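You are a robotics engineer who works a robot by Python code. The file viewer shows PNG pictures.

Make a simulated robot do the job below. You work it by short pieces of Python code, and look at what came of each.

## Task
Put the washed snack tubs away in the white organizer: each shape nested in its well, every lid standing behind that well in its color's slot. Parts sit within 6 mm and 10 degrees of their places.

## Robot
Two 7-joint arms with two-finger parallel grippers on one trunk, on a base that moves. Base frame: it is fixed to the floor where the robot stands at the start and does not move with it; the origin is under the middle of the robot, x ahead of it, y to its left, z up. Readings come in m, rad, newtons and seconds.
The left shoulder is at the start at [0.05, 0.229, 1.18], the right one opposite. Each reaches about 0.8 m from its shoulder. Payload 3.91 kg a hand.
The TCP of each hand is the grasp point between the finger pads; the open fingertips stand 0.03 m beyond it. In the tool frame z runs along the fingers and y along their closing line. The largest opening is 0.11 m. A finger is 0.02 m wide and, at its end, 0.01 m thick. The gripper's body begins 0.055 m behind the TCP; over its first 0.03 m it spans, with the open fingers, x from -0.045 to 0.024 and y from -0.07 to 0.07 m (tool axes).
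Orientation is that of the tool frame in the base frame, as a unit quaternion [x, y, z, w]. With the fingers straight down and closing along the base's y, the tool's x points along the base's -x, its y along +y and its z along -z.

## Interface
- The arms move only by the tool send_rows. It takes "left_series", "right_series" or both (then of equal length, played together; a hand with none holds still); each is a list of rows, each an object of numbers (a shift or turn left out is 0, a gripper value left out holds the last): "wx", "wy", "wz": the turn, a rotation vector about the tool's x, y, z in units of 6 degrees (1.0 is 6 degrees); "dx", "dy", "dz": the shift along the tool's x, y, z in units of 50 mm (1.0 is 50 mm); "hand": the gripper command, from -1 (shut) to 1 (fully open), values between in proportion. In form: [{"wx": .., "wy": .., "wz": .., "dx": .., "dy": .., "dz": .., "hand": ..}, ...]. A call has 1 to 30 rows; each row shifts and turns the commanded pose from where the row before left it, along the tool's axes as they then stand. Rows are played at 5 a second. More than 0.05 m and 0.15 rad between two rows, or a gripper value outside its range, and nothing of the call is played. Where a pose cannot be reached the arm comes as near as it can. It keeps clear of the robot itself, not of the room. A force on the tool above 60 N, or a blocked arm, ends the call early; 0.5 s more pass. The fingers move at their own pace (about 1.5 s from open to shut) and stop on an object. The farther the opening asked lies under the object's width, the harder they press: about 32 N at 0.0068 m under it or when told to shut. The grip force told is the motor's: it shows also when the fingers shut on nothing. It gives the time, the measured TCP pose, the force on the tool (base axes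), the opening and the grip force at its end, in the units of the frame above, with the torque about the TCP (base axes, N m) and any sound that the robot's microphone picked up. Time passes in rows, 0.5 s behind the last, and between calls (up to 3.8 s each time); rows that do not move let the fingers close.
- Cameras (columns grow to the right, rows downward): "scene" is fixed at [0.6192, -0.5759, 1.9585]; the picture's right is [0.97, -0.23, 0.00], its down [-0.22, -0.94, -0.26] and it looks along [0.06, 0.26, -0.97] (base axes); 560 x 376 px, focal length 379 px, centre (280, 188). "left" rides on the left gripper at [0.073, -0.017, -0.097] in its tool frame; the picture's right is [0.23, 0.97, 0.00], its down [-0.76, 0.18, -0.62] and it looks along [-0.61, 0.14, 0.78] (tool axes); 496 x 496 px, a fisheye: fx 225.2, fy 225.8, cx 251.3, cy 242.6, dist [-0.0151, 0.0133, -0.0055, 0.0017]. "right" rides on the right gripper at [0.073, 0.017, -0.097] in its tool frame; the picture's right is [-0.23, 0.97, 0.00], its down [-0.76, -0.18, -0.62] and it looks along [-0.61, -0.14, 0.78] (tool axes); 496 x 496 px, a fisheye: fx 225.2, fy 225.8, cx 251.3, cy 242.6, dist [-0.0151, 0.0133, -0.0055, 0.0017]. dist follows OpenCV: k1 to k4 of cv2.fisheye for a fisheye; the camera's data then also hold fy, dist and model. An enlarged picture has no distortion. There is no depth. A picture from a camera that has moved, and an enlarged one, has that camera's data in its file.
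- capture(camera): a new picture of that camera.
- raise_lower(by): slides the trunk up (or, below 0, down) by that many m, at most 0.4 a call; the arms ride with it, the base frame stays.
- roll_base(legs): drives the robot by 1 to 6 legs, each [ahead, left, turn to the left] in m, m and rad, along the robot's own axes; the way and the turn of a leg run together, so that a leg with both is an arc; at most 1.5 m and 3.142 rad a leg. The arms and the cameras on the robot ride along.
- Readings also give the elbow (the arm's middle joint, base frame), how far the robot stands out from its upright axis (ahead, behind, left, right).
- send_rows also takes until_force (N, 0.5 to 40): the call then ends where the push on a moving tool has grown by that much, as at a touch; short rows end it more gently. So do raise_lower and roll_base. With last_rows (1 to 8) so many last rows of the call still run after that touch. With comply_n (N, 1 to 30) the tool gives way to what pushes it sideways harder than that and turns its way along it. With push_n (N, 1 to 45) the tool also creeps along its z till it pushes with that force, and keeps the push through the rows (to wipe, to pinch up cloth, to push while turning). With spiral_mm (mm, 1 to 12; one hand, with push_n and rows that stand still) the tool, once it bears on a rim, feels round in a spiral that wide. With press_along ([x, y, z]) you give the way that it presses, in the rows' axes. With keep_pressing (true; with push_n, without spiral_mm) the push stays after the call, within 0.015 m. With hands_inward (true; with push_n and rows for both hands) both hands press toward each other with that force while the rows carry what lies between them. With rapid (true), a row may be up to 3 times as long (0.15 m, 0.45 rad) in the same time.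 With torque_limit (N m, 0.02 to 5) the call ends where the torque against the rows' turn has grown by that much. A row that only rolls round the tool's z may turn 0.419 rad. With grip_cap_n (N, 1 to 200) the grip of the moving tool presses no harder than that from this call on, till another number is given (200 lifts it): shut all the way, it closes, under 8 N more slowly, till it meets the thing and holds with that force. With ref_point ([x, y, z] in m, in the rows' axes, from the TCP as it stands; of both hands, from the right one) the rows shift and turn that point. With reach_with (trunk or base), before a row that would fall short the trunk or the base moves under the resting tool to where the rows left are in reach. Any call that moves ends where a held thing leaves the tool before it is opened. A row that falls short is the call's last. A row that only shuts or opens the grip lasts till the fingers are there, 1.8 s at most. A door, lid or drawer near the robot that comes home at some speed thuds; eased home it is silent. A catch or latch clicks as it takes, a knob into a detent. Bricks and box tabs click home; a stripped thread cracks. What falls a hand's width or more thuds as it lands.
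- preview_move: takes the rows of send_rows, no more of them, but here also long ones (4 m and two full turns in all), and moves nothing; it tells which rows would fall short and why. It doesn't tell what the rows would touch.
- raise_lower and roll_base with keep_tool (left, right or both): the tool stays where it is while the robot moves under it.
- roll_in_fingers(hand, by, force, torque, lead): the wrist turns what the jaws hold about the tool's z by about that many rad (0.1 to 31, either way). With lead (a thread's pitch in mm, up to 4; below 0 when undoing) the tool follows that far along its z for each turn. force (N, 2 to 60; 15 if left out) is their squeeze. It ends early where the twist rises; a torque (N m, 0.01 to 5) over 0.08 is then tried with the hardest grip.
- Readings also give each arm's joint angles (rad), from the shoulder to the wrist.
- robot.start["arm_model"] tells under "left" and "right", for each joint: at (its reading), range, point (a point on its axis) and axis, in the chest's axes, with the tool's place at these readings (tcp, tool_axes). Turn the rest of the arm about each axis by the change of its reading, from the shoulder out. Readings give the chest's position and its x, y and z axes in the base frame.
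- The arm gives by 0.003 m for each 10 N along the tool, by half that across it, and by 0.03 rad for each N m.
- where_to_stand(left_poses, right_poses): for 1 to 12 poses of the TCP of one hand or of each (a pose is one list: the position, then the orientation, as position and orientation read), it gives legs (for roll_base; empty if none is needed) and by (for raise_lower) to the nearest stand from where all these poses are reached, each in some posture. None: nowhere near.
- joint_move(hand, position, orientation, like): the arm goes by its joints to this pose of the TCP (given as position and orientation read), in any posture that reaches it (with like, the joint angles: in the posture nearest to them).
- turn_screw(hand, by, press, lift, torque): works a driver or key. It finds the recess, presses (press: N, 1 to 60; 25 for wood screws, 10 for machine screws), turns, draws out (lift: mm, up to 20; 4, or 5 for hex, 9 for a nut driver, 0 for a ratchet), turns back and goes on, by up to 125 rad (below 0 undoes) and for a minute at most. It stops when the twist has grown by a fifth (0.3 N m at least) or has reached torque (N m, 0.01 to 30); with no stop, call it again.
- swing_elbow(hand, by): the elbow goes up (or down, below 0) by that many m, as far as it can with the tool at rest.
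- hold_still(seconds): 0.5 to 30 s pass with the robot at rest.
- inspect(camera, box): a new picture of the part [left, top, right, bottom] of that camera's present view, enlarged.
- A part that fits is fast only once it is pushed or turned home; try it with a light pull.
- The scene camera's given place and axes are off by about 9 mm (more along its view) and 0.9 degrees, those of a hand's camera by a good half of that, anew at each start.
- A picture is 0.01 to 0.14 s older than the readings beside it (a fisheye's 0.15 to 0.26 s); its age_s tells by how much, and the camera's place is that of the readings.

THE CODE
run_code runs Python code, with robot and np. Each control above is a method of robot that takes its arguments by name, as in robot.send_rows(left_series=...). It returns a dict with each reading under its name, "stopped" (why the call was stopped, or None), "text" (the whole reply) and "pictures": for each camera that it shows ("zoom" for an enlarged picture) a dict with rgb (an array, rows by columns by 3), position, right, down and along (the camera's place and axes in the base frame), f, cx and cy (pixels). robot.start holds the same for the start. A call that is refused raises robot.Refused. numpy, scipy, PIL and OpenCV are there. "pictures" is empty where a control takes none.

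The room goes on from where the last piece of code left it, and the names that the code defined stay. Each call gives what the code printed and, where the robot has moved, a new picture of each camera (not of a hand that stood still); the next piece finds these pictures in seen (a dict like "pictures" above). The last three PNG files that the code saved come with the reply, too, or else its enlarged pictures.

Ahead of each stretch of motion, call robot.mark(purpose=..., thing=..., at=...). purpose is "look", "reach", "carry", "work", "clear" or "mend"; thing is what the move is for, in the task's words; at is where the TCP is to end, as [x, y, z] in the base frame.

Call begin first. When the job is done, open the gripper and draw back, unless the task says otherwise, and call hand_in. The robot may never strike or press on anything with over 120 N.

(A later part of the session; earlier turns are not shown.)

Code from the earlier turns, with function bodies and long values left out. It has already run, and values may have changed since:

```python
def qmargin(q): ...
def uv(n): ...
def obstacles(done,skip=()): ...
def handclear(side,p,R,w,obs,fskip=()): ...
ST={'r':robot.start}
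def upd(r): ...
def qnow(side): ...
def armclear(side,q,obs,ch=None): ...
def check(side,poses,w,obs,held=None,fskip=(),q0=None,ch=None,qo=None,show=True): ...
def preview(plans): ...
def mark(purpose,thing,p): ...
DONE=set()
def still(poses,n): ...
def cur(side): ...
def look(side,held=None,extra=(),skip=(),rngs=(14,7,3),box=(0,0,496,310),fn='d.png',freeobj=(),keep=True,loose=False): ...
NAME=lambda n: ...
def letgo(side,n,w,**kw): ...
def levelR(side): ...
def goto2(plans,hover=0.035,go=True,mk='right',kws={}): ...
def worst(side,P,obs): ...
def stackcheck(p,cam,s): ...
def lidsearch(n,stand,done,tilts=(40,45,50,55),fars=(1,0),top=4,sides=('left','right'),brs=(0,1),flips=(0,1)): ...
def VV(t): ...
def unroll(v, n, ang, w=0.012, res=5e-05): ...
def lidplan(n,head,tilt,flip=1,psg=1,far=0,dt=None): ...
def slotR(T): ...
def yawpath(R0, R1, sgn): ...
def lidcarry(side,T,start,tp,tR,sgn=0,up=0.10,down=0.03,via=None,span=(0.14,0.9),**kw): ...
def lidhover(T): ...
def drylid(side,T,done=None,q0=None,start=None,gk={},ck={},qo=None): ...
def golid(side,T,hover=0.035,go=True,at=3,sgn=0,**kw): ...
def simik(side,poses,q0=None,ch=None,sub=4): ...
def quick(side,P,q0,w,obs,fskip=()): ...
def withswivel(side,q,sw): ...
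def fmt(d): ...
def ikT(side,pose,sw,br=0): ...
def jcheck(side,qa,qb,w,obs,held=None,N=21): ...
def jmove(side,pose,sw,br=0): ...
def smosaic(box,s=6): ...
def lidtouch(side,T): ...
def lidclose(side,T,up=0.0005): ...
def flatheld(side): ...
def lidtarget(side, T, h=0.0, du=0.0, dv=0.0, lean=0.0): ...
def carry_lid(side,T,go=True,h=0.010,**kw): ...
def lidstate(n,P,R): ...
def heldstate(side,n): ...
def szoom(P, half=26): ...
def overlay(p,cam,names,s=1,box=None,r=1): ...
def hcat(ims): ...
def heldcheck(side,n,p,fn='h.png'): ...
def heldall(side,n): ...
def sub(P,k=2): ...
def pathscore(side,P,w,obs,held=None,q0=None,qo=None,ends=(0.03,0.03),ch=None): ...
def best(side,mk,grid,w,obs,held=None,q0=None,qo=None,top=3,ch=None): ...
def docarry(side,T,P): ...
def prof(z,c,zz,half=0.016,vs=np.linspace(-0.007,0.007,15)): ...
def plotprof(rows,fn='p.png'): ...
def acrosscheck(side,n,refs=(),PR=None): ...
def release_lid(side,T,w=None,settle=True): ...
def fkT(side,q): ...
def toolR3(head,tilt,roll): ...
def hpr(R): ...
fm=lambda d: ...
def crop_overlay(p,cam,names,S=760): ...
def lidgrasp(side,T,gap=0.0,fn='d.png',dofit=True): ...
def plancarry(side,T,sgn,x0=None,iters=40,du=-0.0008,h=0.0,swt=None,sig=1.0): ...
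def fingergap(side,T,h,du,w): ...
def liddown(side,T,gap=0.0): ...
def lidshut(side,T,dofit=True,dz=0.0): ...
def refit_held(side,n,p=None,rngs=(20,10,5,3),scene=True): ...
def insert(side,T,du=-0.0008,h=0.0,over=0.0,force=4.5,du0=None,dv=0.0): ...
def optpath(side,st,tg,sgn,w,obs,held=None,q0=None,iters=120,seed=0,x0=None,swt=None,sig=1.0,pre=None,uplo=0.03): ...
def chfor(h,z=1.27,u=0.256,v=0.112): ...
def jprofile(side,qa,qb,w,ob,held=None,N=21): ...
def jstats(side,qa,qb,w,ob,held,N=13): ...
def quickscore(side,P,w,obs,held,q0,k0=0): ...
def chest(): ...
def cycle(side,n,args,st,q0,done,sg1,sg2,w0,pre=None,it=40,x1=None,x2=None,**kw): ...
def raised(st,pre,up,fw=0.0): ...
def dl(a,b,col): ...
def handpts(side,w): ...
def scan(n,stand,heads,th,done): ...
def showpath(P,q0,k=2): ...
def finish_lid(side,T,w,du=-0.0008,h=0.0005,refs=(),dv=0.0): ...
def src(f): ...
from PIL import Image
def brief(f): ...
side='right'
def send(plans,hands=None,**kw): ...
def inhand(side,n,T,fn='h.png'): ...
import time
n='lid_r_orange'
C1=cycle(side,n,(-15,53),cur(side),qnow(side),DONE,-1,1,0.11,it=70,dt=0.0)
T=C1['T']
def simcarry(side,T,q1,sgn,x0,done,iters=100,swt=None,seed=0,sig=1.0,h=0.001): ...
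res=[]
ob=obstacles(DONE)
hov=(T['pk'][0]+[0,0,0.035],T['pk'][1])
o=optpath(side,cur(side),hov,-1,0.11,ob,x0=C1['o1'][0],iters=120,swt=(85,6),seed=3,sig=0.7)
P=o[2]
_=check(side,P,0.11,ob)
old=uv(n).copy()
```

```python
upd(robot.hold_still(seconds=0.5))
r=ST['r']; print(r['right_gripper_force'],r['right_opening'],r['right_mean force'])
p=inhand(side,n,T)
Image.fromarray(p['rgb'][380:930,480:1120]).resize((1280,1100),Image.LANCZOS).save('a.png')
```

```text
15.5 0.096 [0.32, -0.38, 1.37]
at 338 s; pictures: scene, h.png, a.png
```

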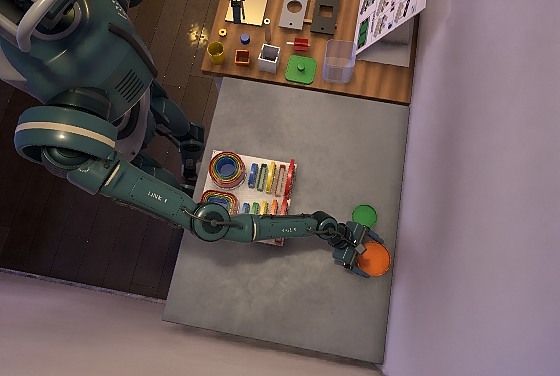

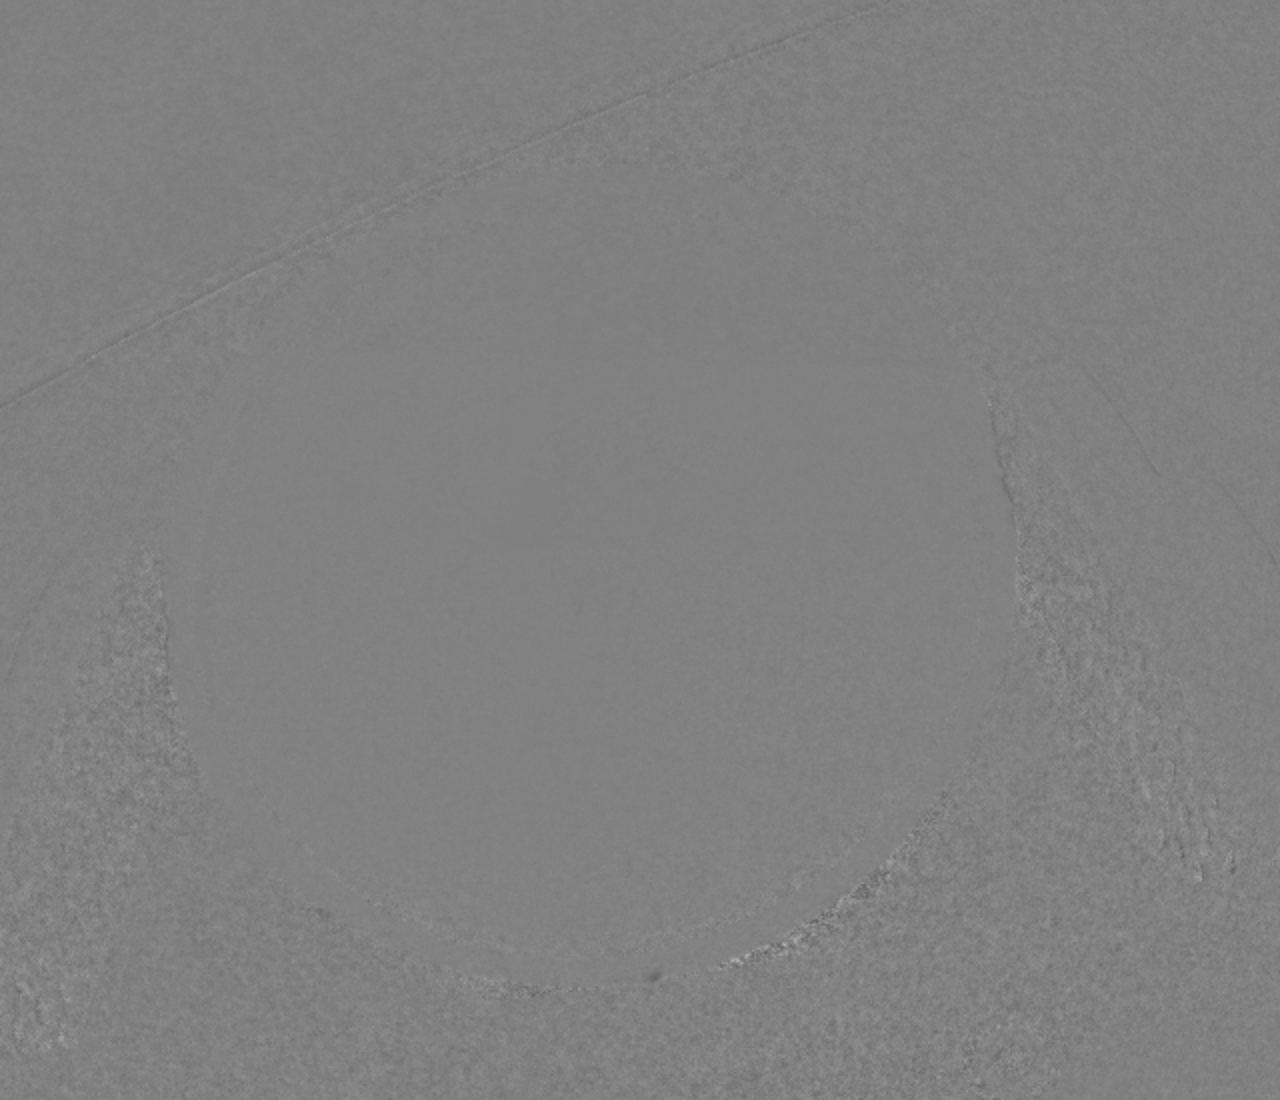

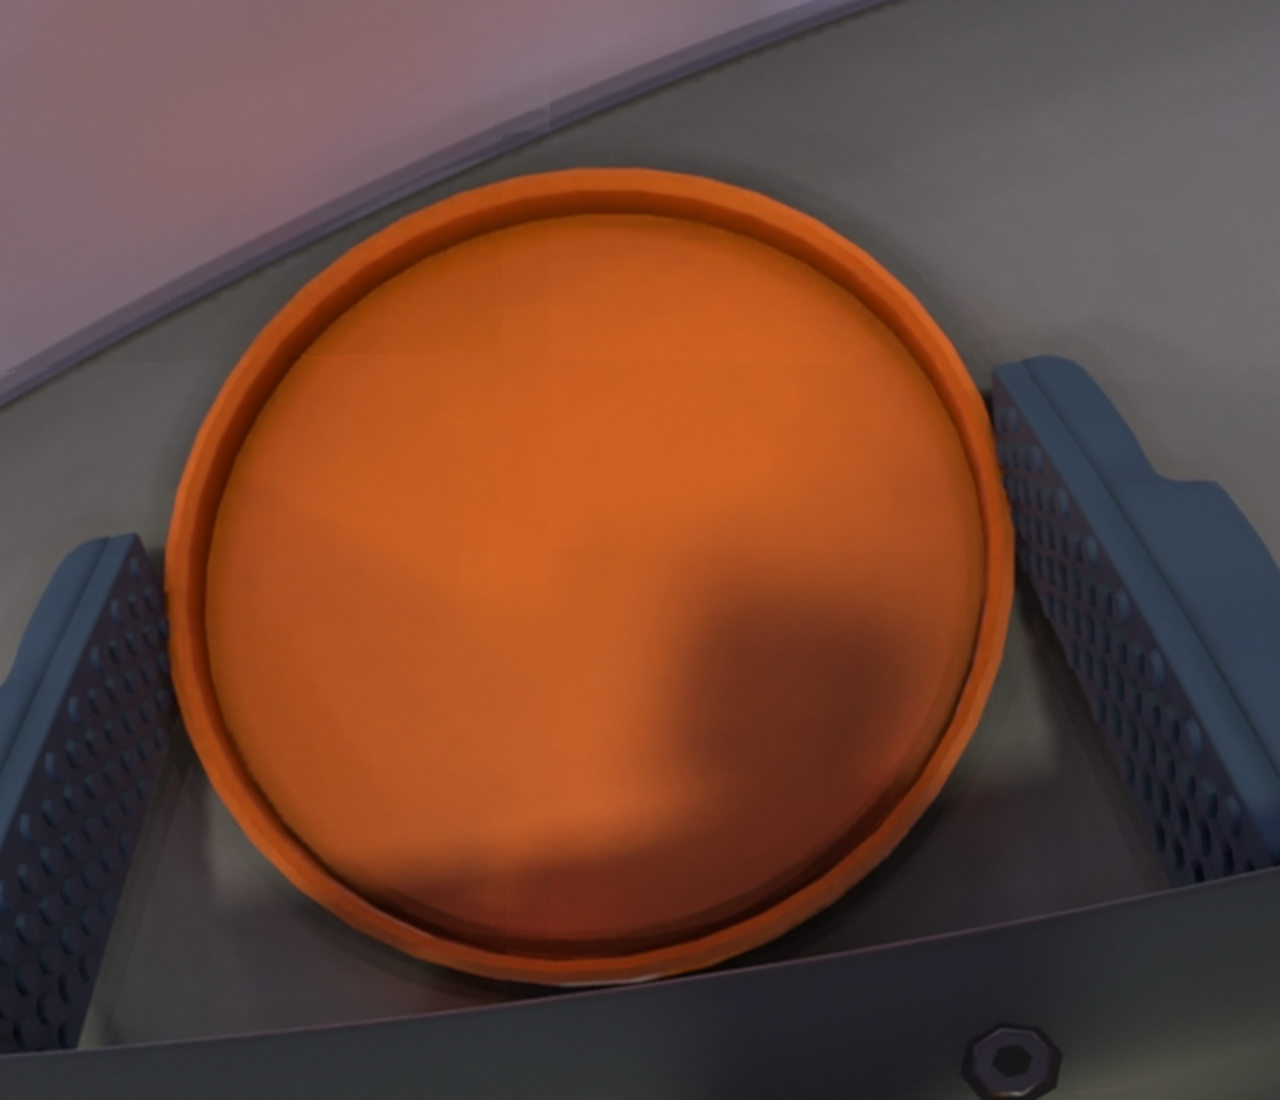

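```python
res2=[]
for x0,swt in ((res[0][0],(52,6)),(res[2][0],(42,8))):
    o=plancarry(side,T,1,x0=x0,iters=150,h=0.001,swt=swt,sig=0.8)
    res2.append(o)
```

```text
52.4 [ 0.13  0.11  0.04  0.83  0.08 -0.14  0.04  0.34  0.25  0.28  0.25  0.25  0.04] N 30 cl 0.019 body 0.021 arm 0.024 wall 0.070 tor 0.154 tuck 0.684 oth 0.297 jm 0.168 j4 0.255 err 0.000 sw 56.365 pen 14.329 [ 0.6   0.65 -1.06  2.15  0.23 -1.62  1.26]
right 31 rows | body 0.021 table@0 | fing -0.002 table@0 | arm 0.024 lid_s_red@0 | torso 0.154 @0 | other 0.320 @29 | jm 0.166 q6@26 | err 0.000
   held -1 7 25 37 39 41 48 58 69 82 97 113 128 133 122 111 100 90 80 71 63 56 49 43 39 37 19 16 15 15 10 -6
   swivel [81, 79, 72, 66, 65, 66, 64, 63, 59, 55, 56] 56 q_end [ 0.54  0.65 -1.09  2.08  0.16 -1.52  1.28]
  49.6 [ 0.15  0.13  0.04  0.93  0.07  0.07 -0.05  0.02  0.12  0.46  0.72  0.08 -0.  ] N 29 cl 0.019 body 0.021 arm 0.024 wall 0.111 tor 0.135 tuck 0.585 oth 0.298 jm 0.207 j4 0.224 err 0.000 sw 43.631 pen 11.124 [ 0.41  0.54 -0.84  2.15  0.12 -1.65  1.06]
right 30 rows | body 0.021 table@0 | fing -0.002 table@0 | arm 0.024 lid_s_red@0 | torso 0.132 @30 | other 0.320 @28 | jm 0.205 q6@25 | err 0.000
   held -1 7 25 37 38 39 43 53 64 74 84 88 86 86 91 100 94 80 68 57 48 42 38 41 40 19 16 15 15 10 -6
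   swivel [81, 79, 72, 66, 61, 57, 53, 49, 45, 43, 43] 43 q_end [ 0.35  0.54 -0.87  2.08  0.06 -1.55  1.08]
at 338 s; pictures: none, as the robot has not moved
```

```python
P=res2[1][2]
showpath(P,qnow(side),k=2)
print([round(float(x[0][2]),3) for x in P[:6]])
print(preview({side:P}))
```

```text
[ 1.012 -0.148  0.876] [ -15.   53. -180.] sw 81 [ 1.02  0.38 -1.34  0.55  0.26 -0.53 -1.83]
   [ 1.012 -0.148  0.901] [ -15.   53. -180.] sw 81 [ 1.04  0.46 -1.33  0.7   0.29 -0.62 -1.85]
   [ 1.012 -0.148  0.957] [ -12.   48. -167.] sw 77 [ 1.1   0.56 -1.25  0.88  0.54 -0.76 -1.93]
   [ 1.008 -0.14   1.01 ] [  -5.   42. -149.] sw 72 [ 1.16  0.62 -1.14  0.98  0.76 -0.9  -1.92]
   [ 0.989 -0.103  1.022] [   5.   38. -127.] sw 68 [ 1.13  0.62 -1.06  1.08  0.86 -0.99 -1.73]
   [ 0.97  -0.066  1.017] [  10.   36. -108.] sw 65 [ 1.1   0.59 -1.02  1.15  0.84 -1.07 -1.43]
   [ 0.947 -0.034  1.015] [ 16.  34. -88.] sw 62 [ 1.05  0.57 -0.96  1.24  0.84 -1.14 -1.14]
   [ 0.918 -0.01   1.019] [ 23.  34. -67.] sw 59 [ 0.98  0.58 -0.9   1.38  0.84 -1.2  -0.83]
   [0.884 0.005 1.027] [ 29.  35. -46.] sw 56 [ 0.9   0.61 -0.82  1.54  0.84 -1.25 -0.52]
   [0.848 0.014 1.039] [ 35.  37. -26.] sw 53 [ 0.8   0.64 -0.73  1.72  0.84 -1.28 -0.22]
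   [0.809 0.017 1.053] [38. 40. -8.] sw 51 [ 0.68  0.67 -0.63  1.9   0.83 -1.31  0.09]
   [0.768 0.02  1.07 ] [31. 41.  0.] sw 49 [ 0.61  0.67 -0.6   2.11  0.69 -1.45  0.45]
   [0.719 0.022 1.077] [16. 39.  1.] sw 46 [ 0.6   0.59 -0.66  2.29  0.47 -1.75  0.8 ]
   [0.707 0.023 1.016] [ 1. 37.  0.] sw 43 [ 0.49  0.52 -0.79  2.23  0.21 -1.79  1.02]
   [0.707 0.023 0.974] [-0. 37. -0.] sw 44 [ 0.42  0.54 -0.83  2.16  0.13 -1.68  1.06]
[0.876, 0.884, 0.901, 0.927, 0.957, 0.986]
  preview: every row is in reach
every row is in reach
at 338 s; pictures: scene
```

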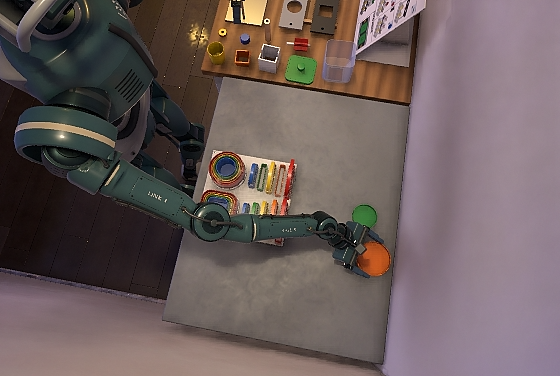

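```python
mark('carry',NAME(n),lidtarget(side,T)[0])
r=send({side:P[:3]})
p=inhand(side,n,T)
```

```text
t 339.0 stopped: None chest [0.2566 0.1115 1.2706] ["right joints allow a turn about the tool's z of: [6.283, -1.745]", 'stops so far: 1']
  right p [ 1.0123 -0.1487  0.9012] F [0.5, 0.0, 0.1] open 0.096 grip 15.7 q [ 1.037  0.454 -1.326  0.689  0.297 -0.611 -1.861] sw 81 elbow [ 0.5971 -0.1928  1.1289]
   off right [ 0.2716 -0.6452 -0.1398] mm [-0.06 -0.07 -0.01] deg
at 339 s; pictures: scene, right, h.png
```

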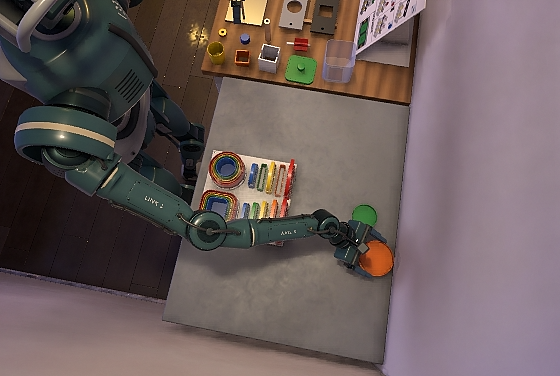

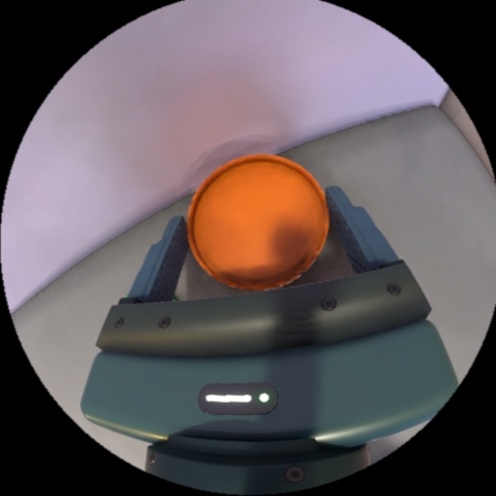

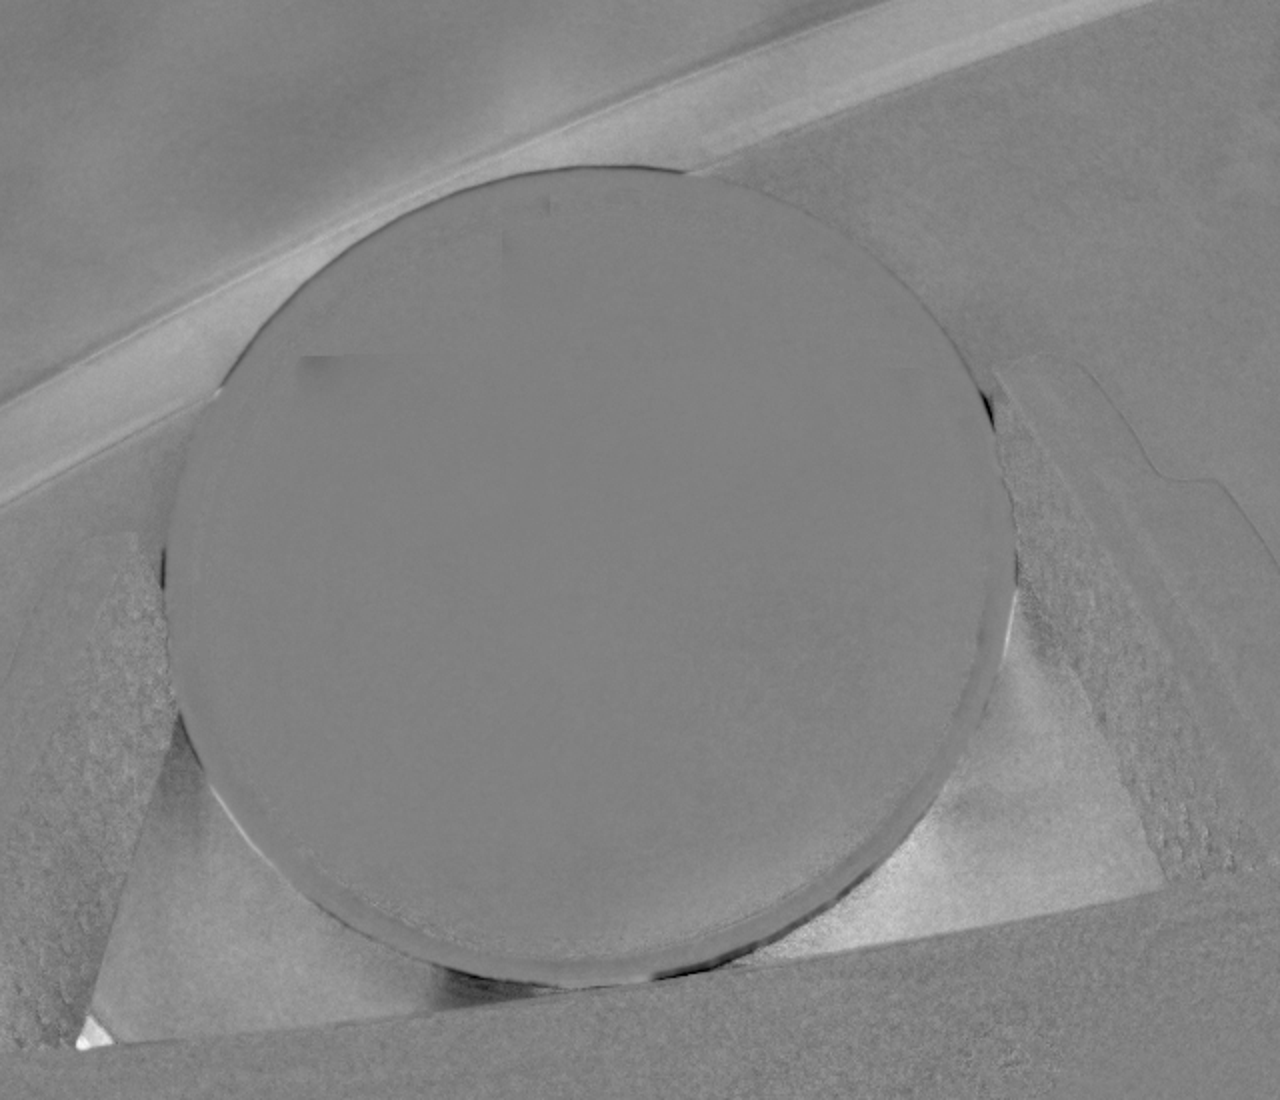

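```python
docarry(side,T,P[2:])
acrosscheck(side,n,refs=('r_green','r_yellow'))
```

```text
preview: every row is in reach
t 345.1 stopped: None chest [0.2566 0.1115 1.2707] ["right joints allow a turn about the tool's z of: [2.094, -5.236]", 'stops so far: 1']
  right p [0.7074 0.0236 0.9668] F [1.1, -0.4, -0.5] open 0.096 grip 15.1 q [ 0.438  0.569 -0.869  2.154  0.147 -1.648  1.096] sw 46 elbow [ 0.4826 -0.2421  1.0299]
   off right [0.7447 0.7195 0.8292] mm [0.3  0.13 0.21] deg
v61(r) n179 0.20px; 
  tool [0.7067 0.0223 0.9671] vs reading [-0.6691 -1.2781  0.3295] mm [ 0.01 -0.1  -0.01] deg
lid_r_orange: centre du -0.7 dv -0.4 dz 38.6 mm | lean 0.0 yaw 0.2 deg | foot du -0.8
lid_r_orange: centre du -0.7 dv -0.4 dz 38.6 mm | lean 0.0 yaw 0.2 deg | foot du -0.8
at 345 s; pictures: scene, right, h.png, p.png
```

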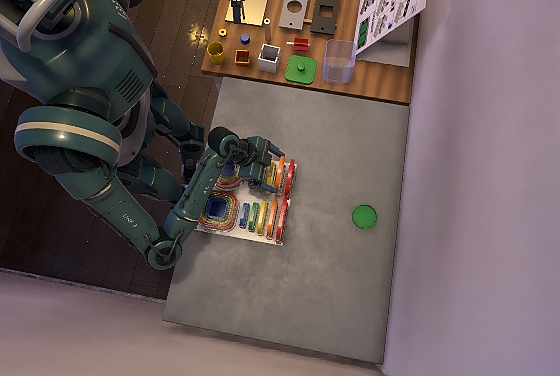

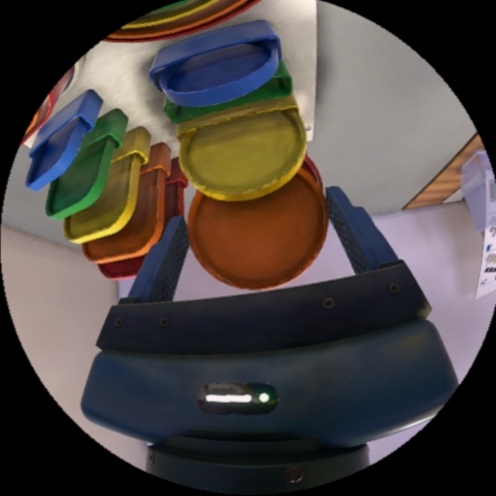

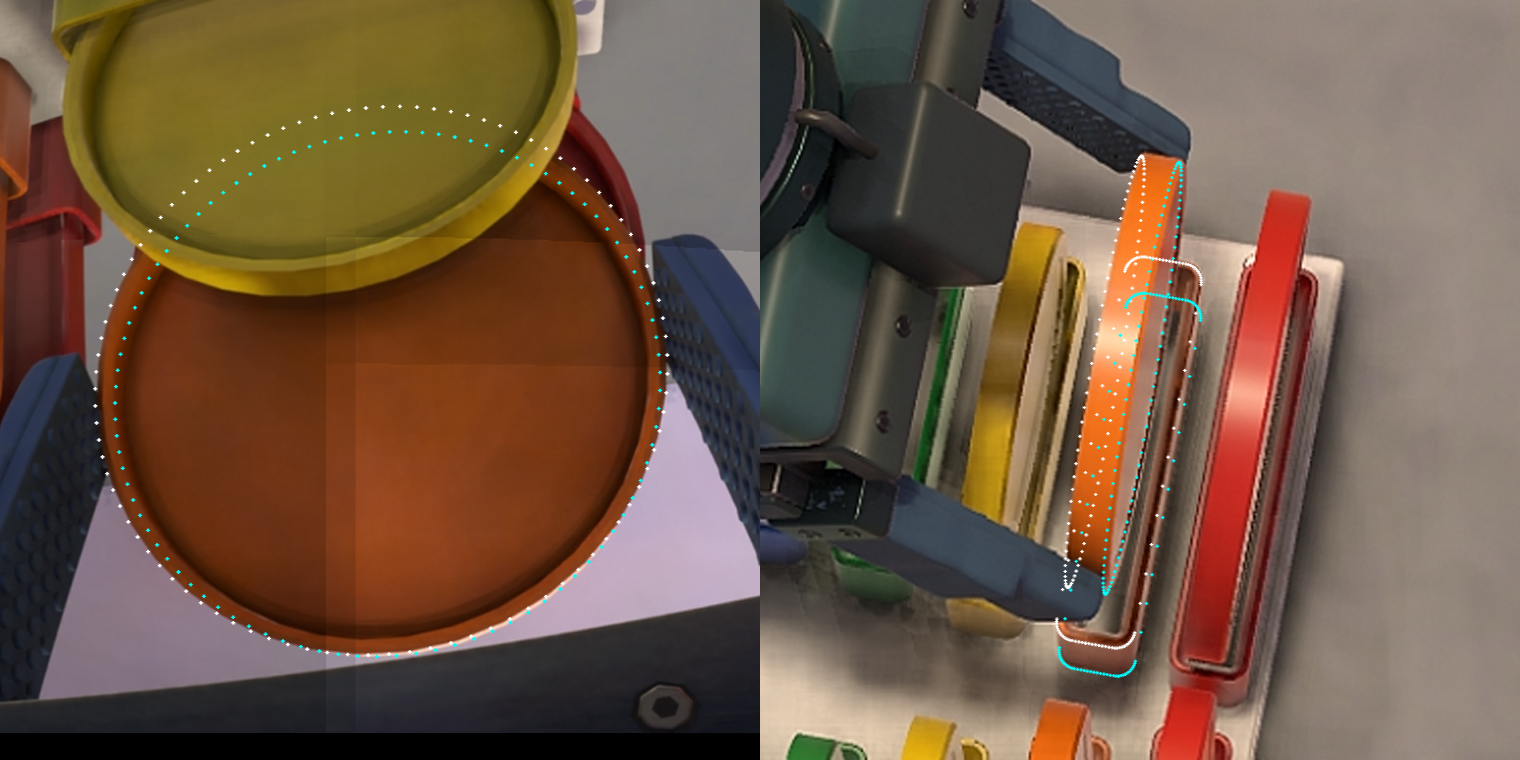

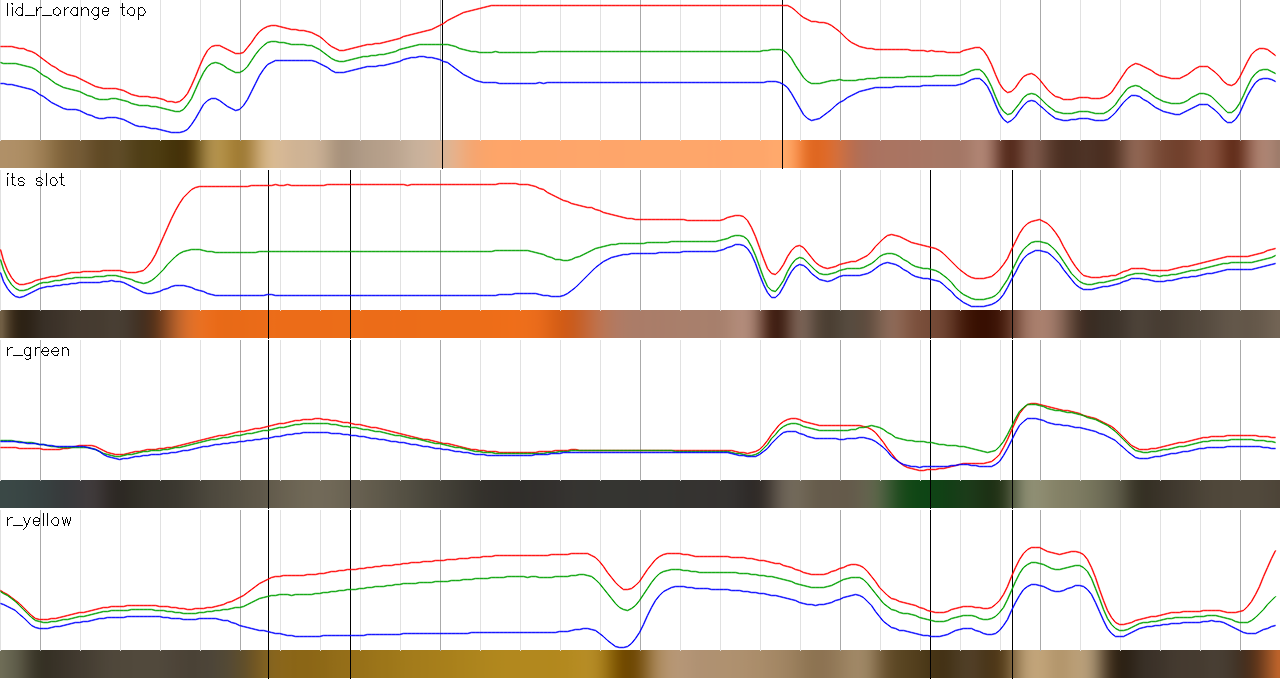

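```python
g=[fingergap(side,T,0.0005,-0.0008,w) for w in (0.096,0.108)]
print(g)
assert min(x[0] for x in g)>2
finish_lid(side,T,0.108,du=-0.0007,h=0.0005,refs=('r_yellow',))
```

```text
[(np.float64(5.0), 'lid_r_yellow'), (np.float64(11.0), 'lid_r_yellow')]
t 347.6 stopped: None chest [0.2566 0.1115 1.2707] ["right joints allow a turn about the tool's z of: [2.094, -5.411]", 'stops so far: 1']
  right p [0.7063 0.0229 0.9289] F [-0.3, 0.9, -0.2] open 0.096 grip 15.9 q [ 0.384  0.565 -0.906  2.075  0.077 -1.545  1.115] sw 46 elbow [ 0.4687 -0.2451  1.0261]
   off right [-0.3837  0.0697 -0.071 ] mm [-0.38  0.    0.1 ] deg
lid_r_orange: centre du -1.8 dv -1.2 dz 0.8 mm | lean 0.0 yaw -0.0 deg | foot du -1.8
[-0.6257  0.7131 -0.2   ] [ 0.    0.   -0.01]
t 348.2 stopped: None chest [0.2566 0.1115 1.2707] ["right joints allow a turn about the tool's z of: [2.094, -5.411]", 'stops so far: 1']
  right p [0.7063 0.023  0.9289] F [0.7, 0.1, 0.9] open 0.1079 grip 0.1 q [ 0.384  0.565 -0.906  2.075  0.077 -1.545  1.115] sw 46 elbow [ 0.4687 -0.2451  1.0261]
lid_r_orange: centre du -1.8 dv -1.2 dz -0.0 mm | lean 0.0 yaw -0.0 deg | foot du -1.8
at 349 s; pictures: scene, right, p.png, h.png
```

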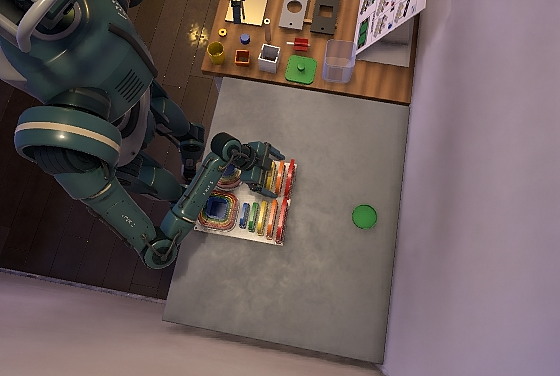

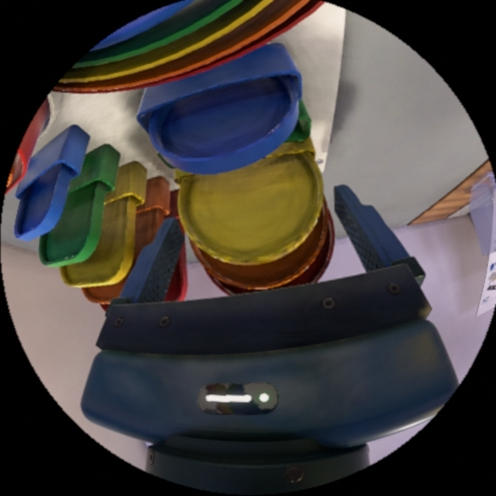

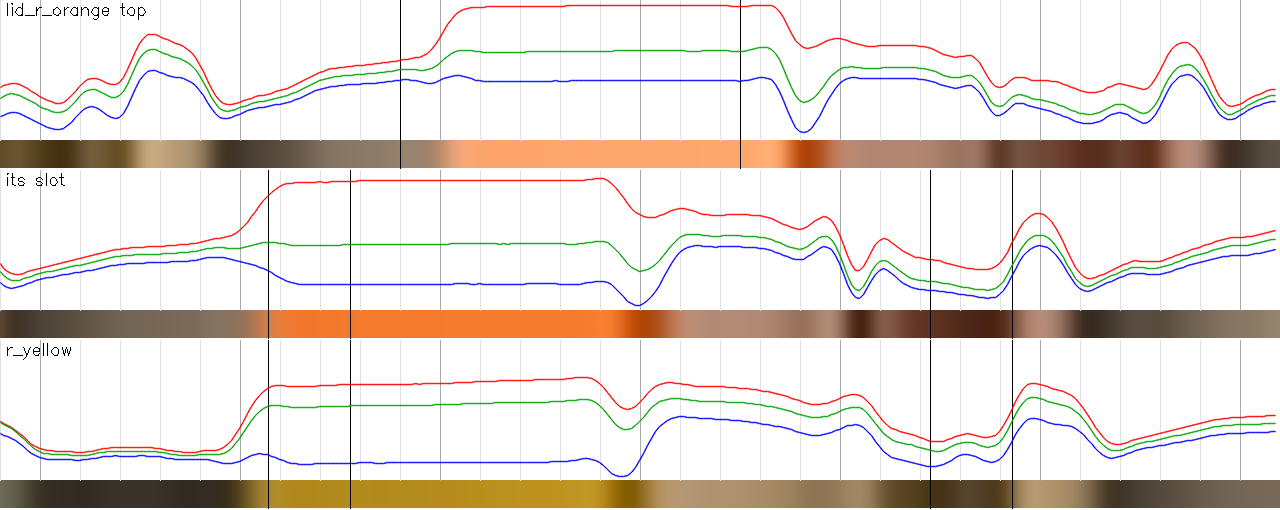

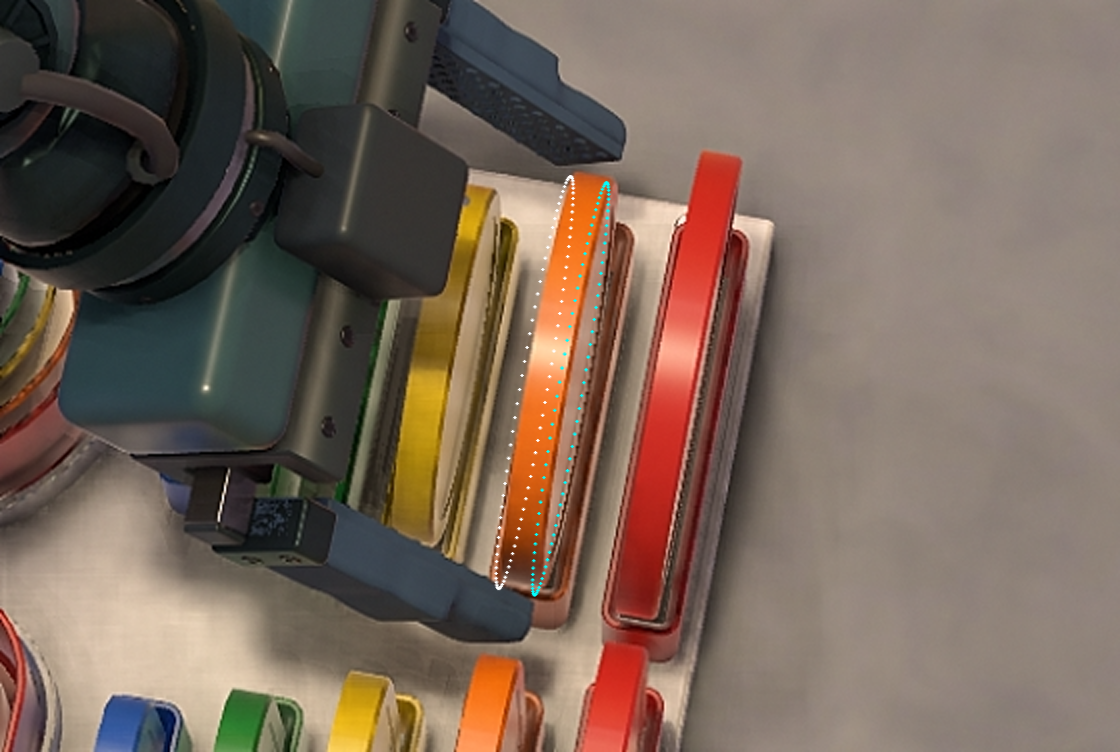

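```python
n='lid_r_green'
ob=obstacles(DONE)
for th in (48,51,54,57):
    T=lidplan(n,-15,th,dt=0.0); print(th,'place',np.round(handclear(side,*T['pl'],0.0735,obstacles(DONE,skip=(n,)))[0::2],4),handclear(side,*T['pl'],0.0735,obstacles(DONE,skip=(n,)))[1::2], T['pl'][0].round(3))
for head in (-50,-40,-30,-20,-10,0,15,30,45,55):
  for th in (51,54):
    T=lidplan(n,head,th,dt=0.0)
    s='h%d th%d hand %s'%(head,th,np.round([handclear(side,*T['pk'],T['w'],ob,fskip=('table',))[0]],3))
    for sw in (20,50,80,100):
        q=ikT(side,T['pk'],sw)
        if q is None: s+=' | %d -'%sw; continue
        a=armclear(side,q,ob)
        s+=' | %d q4 %.2f m %.2f cl %.3f %s'%(sw,q[3],np.min(qmargin(q)),a[0],a[1][-5:])
    print(s)
```

```text
48 place [0.0073 0.002 ] ('tub_r_yellow', 'slot_r_green') [0.649 0.023 0.91 ]
51 place [0.0133 0.0024] ('tub_r_green', 'slot_r_green') [0.65  0.023 0.912]
54 place [0.0191 0.0028] ('tub_r_blue', 'slot_r_green') [0.651 0.023 0.913]
57 place [0.0245 0.0033] ('tub_r_blue', 'slot_r_green') [0.652 0.023 0.914]
h-50 th51 hand [0.027] | 20 - | 50 - | 80 - | 100 -
h-50 th54 hand [0.023] | 20 - | 50 - | 80 - | 100 -
h-40 th51 hand [0.027] | 20 - | 50 - | 80 - | 100 -
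h-40 th54 hand [0.023] | 20 - | 50 - | 80 - | 100 -
h-30 th51 hand [0.027] | 20 q4 0.50 m 0.37 cl 0.013 r_red | 50 q4 0.50 m 0.46 cl 0.018 r_red | 80 q4 0.50 m 0.47 cl 0.023 r_red | 100 q4 0.50 m 0.47 cl 0.027 r_red
h-30 th54 hand [0.023] | 20 q4 0.51 m 0.36 cl 0.003 r_red | 50 q4 0.51 m 0.46 cl 0.008 r_red | 80 q4 0.51 m 0.48 cl 0.013 r_red | 100 q4 0.51 m 0.48 cl 0.017 r_red
h-20 th51 hand [0.026] | 20 q4 0.73 m 0.44 cl 0.002 r_red | 50 q4 0.73 m 0.59 cl 0.008 r_red | 80 q4 0.73 m 0.66 cl 0.017 r_red | 100 q4 0.73 m 0.65 cl 0.023 r_red
h-20 th54 hand [0.017] | 20 q4 0.74 m 0.44 cl -0.008 r_red | 50 q4 0.74 m 0.59 cl -0.002 r_red | 80 q4 0.74 m 0.66 cl 0.007 r_red | 100 q4 0.74 m 0.65 cl 0.013 r_red
h-10 th51 hand [0.019] | 20 q4 0.85 m 0.50 cl -0.004 r_red | 50 q4 0.85 m 0.67 cl 0.003 r_red | 80 q4 0.85 m 0.76 cl 0.014 s_red | 100 q4 0.85 m 0.75 cl 0.021 r_red
h-10 th54 hand [0.009] | 20 q4 0.86 m 0.50 cl -0.013 r_red | 50 q4 0.86 m 0.67 cl -0.007 r_red | 80 q4 0.86 m 0.76 cl 0.004 r_red | 100 q4 0.86 m 0.76 cl 0.011 r_red
h0 th51 hand [0.017] | 20 q4 0.91 m 0.35 cl -0.006 s_red | 50 q4 0.91 m 0.72 cl 0.001 s_red | 80 q4 0.91 m 0.83 cl 0.012 s_red | 100 q4 0.91 m 0.80 cl 0.020 s_red
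h0 th54 hand [0.007] | 20 q4 0.92 m 0.40 cl -0.015 s_red | 50 q4 0.92 m 0.74 cl -0.008 s_red | 80 q4 0.92 m 0.84 cl 0.002 s_red | 100 q4 0.92 m 0.80 cl 0.010 s_red
h15 th51 hand [0.022] | 20 q4 0.90 m -0.05 cl -0.004 s_red | 50 q4 0.90 m 0.16 cl 0.002 s_red | 80 q4 0.90 m 0.60 cl 0.013 s_red | 100 q4 0.90 m 0.84 cl 0.021 s_red
h15 th54 hand [0.013] | 20 q4 0.91 m -0.04 cl -0.014 s_red | 50 q4 0.91 m 0.20 cl -0.007 s_red | 80 q4 0.91 m 0.74 cl 0.003 s_red | 100 q4 0.91 m 0.84 cl 0.011 s_red
h30 th51 hand [0.027] | 20 q4 0.76 m 0.55 cl 0.005 s_red | 50 q4 0.76 m 0.36 cl 0.011 s_red | 80 q4 0.76 m 0.26 cl 0.020 s_red | 100 q4 0.76 m 0.36 cl 0.026 s_red
h30 th54 hand [0.023] | 20 q4 0.78 m 0.62 cl -0.005 s_red | 50 q4 0.78 m 0.43 cl 0.001 s_red | 80 q4 0.78 m 0.34 cl 0.010 s_red | 100 q4 0.78 m 0.58 cl 0.017 s_red
h45 th51 hand [0.027] | 20 q4 0.40 m 0.37 cl 0.025 s_red | 50 q4 0.40 m 0.37 cl 0.030 s_red | 80 q4 0.40 m 0.37 cl 0.037 s_red | 100 q4 0.40 m 0.16 cl 0.039 s_red
h45 th54 hand [0.023] | 20 q4 0.41 m 0.37 cl 0.018 s_red | 50 q4 0.41 m 0.37 cl 0.023 s_red | 80 q4 0.41 m 0.37 cl 0.028 s_red | 100 q4 0.41 m 0.05 cl 0.031 s_red
h55 th51 hand [0.027] | 20 - | 50 - | 80 - | 100 -
h55 th54 hand [0.023] | 20 - | 50 - | 80 - | 100 -
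at 349 s; pictures: none, as the robot has not moved
```

```python
CC={}
for args,s1,s2 in (((42,51),1,-1),((42,51),-1,1),((-32,51),-1,1)):
    t0=time.time()
    CC[args,s1]=cycle(side,n,args,cur(side),qnow(side),DONE,s1,s2,0.108,it=50,dt=0.001)
    print(time.time()-t0)
```

```text
== lid_r_green (42, 51) 1 -1 [np.float64(0.027), 'table', np.float64(0.079), 'wallF']
  31.5 [ 0.1   0.08  0.33  0.84  0.02 -0.01 -0.    0.05 -0.04  0.03  0.08  0.05  0.04] N 28 cl 0.029 body 0.026 arm 0.035 wall 0.138 tor 0.116 tuck 0.310 oth 0.295 jm 0.242 j4 0.318 err 0.000 sw -6.131 pen 0.007 [ 0.8   0.11  0.24  0.71  0.67 -0.99  2.04]
   pick q [ 0.85  0.12  0.27  0.51  0.73 -0.87  1.9 ] (np.float64(0.018862547291826612), 'lid_s_red', np.float64(0.12451303184734382))
  58.4 [ 0.15  0.1   0.06  0.87  0.02  0.01  0.   -0.03 -0.1   0.05  0.03 -0.27  0.06] N 26 cl 0.025 body 0.027 arm 0.019 wall 0.125 tor 0.103 tuck 0.329 oth 0.291 jm 0.105 j4 0.102 err 0.000 sw 45.096 pen 26.917 [ 0.33  0.61 -1.    2.28 -0.03 -1.66  1.22]
   seat q [ 0.29  0.62 -1.03  2.19 -0.09 -1.55  1.25] [np.float64(0.013), 'tub_r_green', np.float64(0.002), 'slot_r_green'] (np.float64(0.08903650411458376), 'tub_s_blue', np.float64(0.10332971301907813))
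32.19460391998291
== lid_r_green (42, 51) -1 1 [np.float64(0.027), 'table', np.float64(0.079), 'wallF']
  37.5 [ 0.09  0.09  0.22  0.96  0.07 -0.01  0.05  0.   -0.12  0.01  0.08 -0.08 -0.1 ] N 33 cl 0.031 body 0.026 arm 0.069 wall 0.081 tor 0.136 tuck 0.601 oth 0.295 jm 0.239 j4 0.323 err 0.000 sw 122.308 pen 0.005 [ 1.33  0.49 -2.11  0.71 -0.01  0.36 -1.44]
   pick q [ 1.21  0.41 -2.04  0.51  0.02  0.44 -1.52] (np.float64(0.04011939749900727), 'lid_s_red', np.float64(0.16373775127640083))
  38.2 [ 0.13  0.09  0.15  0.84  0.02  0.01  0.02 -0.03  0.05  0.    0.05  0.04  0.  ] N 34 cl 0.026 body 0.027 arm 0.040 wall 0.071 tor 0.103 tuck 0.708 oth 0.292 jm 0.199 j4 0.125 err 0.000 sw 65.740 pen 0.140 [ 0.71  0.73 -1.4   2.28  0.14 -1.64  1.55]
   seat q [ 0.67  0.72 -1.45  2.19  0.06 -1.55  1.58] [np.float64(0.013), 'tub_r_green', np.float64(0.002), 'slot_r_green'] (np.float64(0.09446140807119642), 'tub_r_blue', np.float64(0.10333355263883807))
41.18564581871033
== lid_r_green (-32, 51) -1 1 [np.float64(0.027), 'table', np.float64(0.085), 'wallF']
  32.0 [ 0.09  0.09  0.28  0.91 -0.    0.    0.01  0.16 -0.13  0.07 -0.06  0.07  0.02] N 28 cl 0.026 body 0.026 arm 0.054 wall 0.135 tor 0.136 tuck 0.475 oth 0.295 jm 0.249 j4 0.329 err 0.000 sw 88.776 pen 0.005 [ 1.17  0.17 -1.62  0.66  0.42 -1.06 -1.47]
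   pick q [ 1.11  0.06 -1.62  0.42  0.41 -0.93 -1.48] (np.float64(0.02647161231244688), 'lid_r_red', np.float64(0.12118112407262287))
  54.0 [ 0.14  0.1   0.08  0.78  0.04 -0.02  0.01 -0.05  0.11  0.28  0.21 -0.38 -0.12] N 29 cl 0.025 body 0.027 arm 0.026 wall 0.118 tor 0.103 tuck 0.360 oth 0.291 jm 0.102 j4 0.113 err 0.000 sw 44.128 pen 18.374 [ 0.31  0.61 -0.98  2.28 -0.04 -1.66  1.2 ]
   seat q [ 0.27  0.61 -1.02  2.19 -0.09 -1.55  1.24] [np.float64(0.013), 'tub_r_green', np.float64(0.002), 'slot_r_green'] (np.float64(0.0886490919024883), 'tub_s_blue', np.float64(0.10332950310572094))
32.84317374229431
at 349 s; pictures: none, as the robot has not moved
```

```python
C3=CC[(-32,51),-1]
T=lidplan(n,-30,51,dt=0.0015)
hov=(T['pk'][0]+[0,0,0.035],T['pk'][1])
ob=obstacles(DONE)
o1=optpath(side,cur(side),hov,-1,(0.108,T['w'],8),ob,x0=C3['o1'][0],iters=130,swt=(100,4),seed=1)
qp=simik(side,[o1[2][-1],T['pk']],q0=o1[1]['q'])[-1][0]
print(T['w'],qp,armclear(side,qp,ob))
res=[]
for seed,x0 in ((0,C3['o2'][0]),(1,res2[1][0])):
    res.append(simcarry(side,T,qp,1,x0,DONE,iters=150,swt=(52,8),seed=seed))
```

```text
30.8 [ 0.11  0.08  0.14  0.94 -0.    0.02  0.04  0.13 -0.05  0.05 -0.04 -0.05 -0.09] N 26 cl 0.025 body 0.026 arm 0.054 wall 0.138 tor 0.136 tuck 0.503 oth 0.294 jm 0.203 j4 0.305 err 0.000 sw 90.581 pen 0.004 [ 1.18  0.2  -1.65  0.7   0.44 -1.05 -1.47]
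0.08750025057580435 [ 1.1172  0.1011 -1.6548  0.486   0.4232 -0.9255 -1.4696] (np.float64(0.025776781465037077), 'lid_r_red', np.float64(0.12655867243549157))
  45.5 [ 0.11  0.08  0.05  0.83 -0.06 -0.07  0.05  0.2  -0.01  0.23  0.23 -0.08 -0.24] N 28 cl 0.019 body 0.027 arm 0.026 wall 0.076 tor 0.103 tuck 0.401 oth 0.291 jm 0.178 j4 0.113 err 0.000 sw 52.905 pen 11.470 [ 0.46  0.67 -1.14  2.28  0.03 -1.66  1.34]
  46.4 [ 0.15  0.11  0.08  0.97  0.03  0.07 -0.   -0.06  0.17  0.4   0.66  0.15 -0.46] N 27 cl 0.020 body 0.027 arm 0.026 wall 0.111 tor 0.103 tuck 0.401 oth 0.292 jm 0.230 j4 0.104 err 0.000 sw 49.728 pen 10.116 [ 0.41  0.65 -1.08  2.28  0.01 -1.66  1.29]
at 349 s; pictures: none, as the robot has not moved
```

```python
P=o1[2]
_=check(side,P,0.108,ob)
print([round(float(e[0][0])*1000) for e in _[1]]); print([round(float(e[0][2])*1000) for e in _[1]]); print([round(float(e[1][0])*1000) for e in _[1]])
_=check(side,P,0.0875,ob); print([round(float(e[0][2])*1000) for e in _[1]])
showpath(P,qnow(side),k=3)
print(preview({side:P}))
```

```text
right 26 rows | body 0.026 tub_r_blue@0 | fing 0.004 lid_r_orange@0 | arm 0.054 lid_r_red@26 | torso 0.136 @0 | other 0.321 @3 | jm 0.203 q6@5 | err 0.000
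   swivel [46, 45, 51, 57, 63, 70, 77, 84, 90] 90 q_end [ 1.18  0.2  -1.64  0.7   0.44 -1.05 -1.47]
[26, 34, 52, 78, 102, 113, 112, 107, 100, 94, 87, 82, 78, 74, 70, 68, 69, 72, 79, 87, 97, 103, 103, 88, 72, 60, 55]
[4, 4, 4, 4, 22, 34, 31, 25, 22, 20, 22, 28, 34, 41, 50, 60, 67, 74, 82, 92, 104, 93, 84, 72, 55, 40, 33]
[85, 89, 97, 96, 100, 110, 121, 131, 140, 147, 152, 158, 159, 161, 163, 162, 156, 147, 141, 135, 130, 123, 110, 93, 75, 61, 54]
right 26 rows | body 0.026 tub_r_blue@0 | fing -0.006 lid_r_orange@0 | arm 0.054 lid_r_red@26 | torso 0.136 @0 | other 0.321 @3 | jm 0.203 q6@5 | err 0.000
   swivel [46, 45, 51, 57, 63, 70, 77, 84, 90] 90 q_end [ 1.18  0.2  -1.64  0.7   0.44 -1.05 -1.47]
[-6, -6, -6, 2, 22, 34, 31, 28, 26, 25, 30, 37, 43, 51, 60, 70, 77, 84, 91, 101, 109, 100, 87, 71, 53, 36, 28]
   [0.706 0.022 0.929] [-0. 37. -0.] sw 46 [ 0.38  0.56 -0.91  2.08  0.08 -1.54  1.12]
   [0.706 0.022 0.982] [-0. 37. -0.] sw 46 [ 0.45  0.56 -0.85  2.18  0.16 -1.7   1.08]
   [0.741 0.02  1.038] [ -1.  35. -22.] sw 51 [ 0.7   0.57 -0.86  2.13  0.39 -1.79  0.72]
   [0.791 0.018 1.043] [ -3.  34. -47.] sw 57 [ 0.87  0.59 -0.94  1.94  0.51 -1.69  0.3 ]
   [0.835 0.013 1.041] [-18.  34. -82.] sw 63 [ 1.03  0.52 -1.08  1.7   0.54 -1.71 -0.08]
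   [0.875 0.004 1.032] [ -33.   39. -116.] sw 70 [ 1.16  0.44 -1.25  1.46  0.5  -1.69 -0.44]
   [ 0.915 -0.008  1.017] [ -37.   45. -141.] sw 78 [ 1.23  0.38 -1.41  1.25  0.47 -1.57 -0.81]
   [ 0.958 -0.023  0.995] [ -34.   49. -163.] sw 85 [ 1.27  0.33 -1.53  1.04  0.48 -1.35 -1.21]
   [ 0.979 -0.03   0.939] [ -30.   51. -180.] sw 90 [ 1.22  0.25 -1.63  0.8   0.45 -1.11 -1.49]
  preview: every row is in reach
every row is in reach
at 349 s; pictures: scene
```

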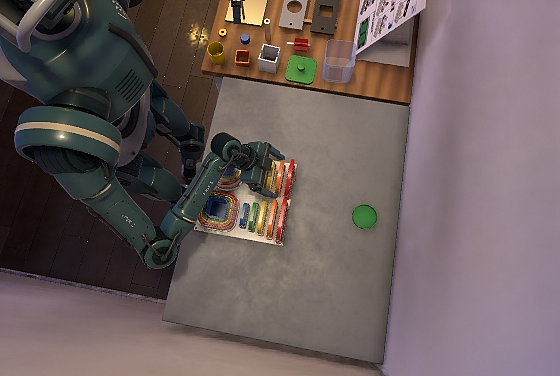

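```python
mark('reach',NAME(n),T['pk'][0])
r=send({side:still(P,3)},{side:{8:T['w']}})
old=uv(n).copy()
p=look(side,freeobj=[n])
print(old,uv(n))
```

```text
t 354.7 stopped: None chest [0.2575 0.1118 1.2716] ["right joints allow a turn about the tool's z of: [4.887, -1.745]", 'stops so far: 1']
  right p [ 0.9797 -0.0274  0.9133] F [-0.9, 0.1, 0.0] open 0.0878 grip 0.0 q [ 1.168  0.192 -1.625  0.681  0.426 -1.044 -1.484] sw 89 elbow [ 0.622  -0.1078  1.1493]
   off right [ 0.2074  2.3551 -0.9305] mm [-0.01  0.19 -0.07] deg
v62(r) n72 0.15px; 
  tool [ 0.9784 -0.0267  0.9141] vs reading [-1.3111  0.7246  0.8124] mm [ 0.07 -0.05 -0.04] deg
[ 0.9925 -0.0373] [ 0.9908 -0.035 ]
at 355 s; pictures: scene, right, d.png
```

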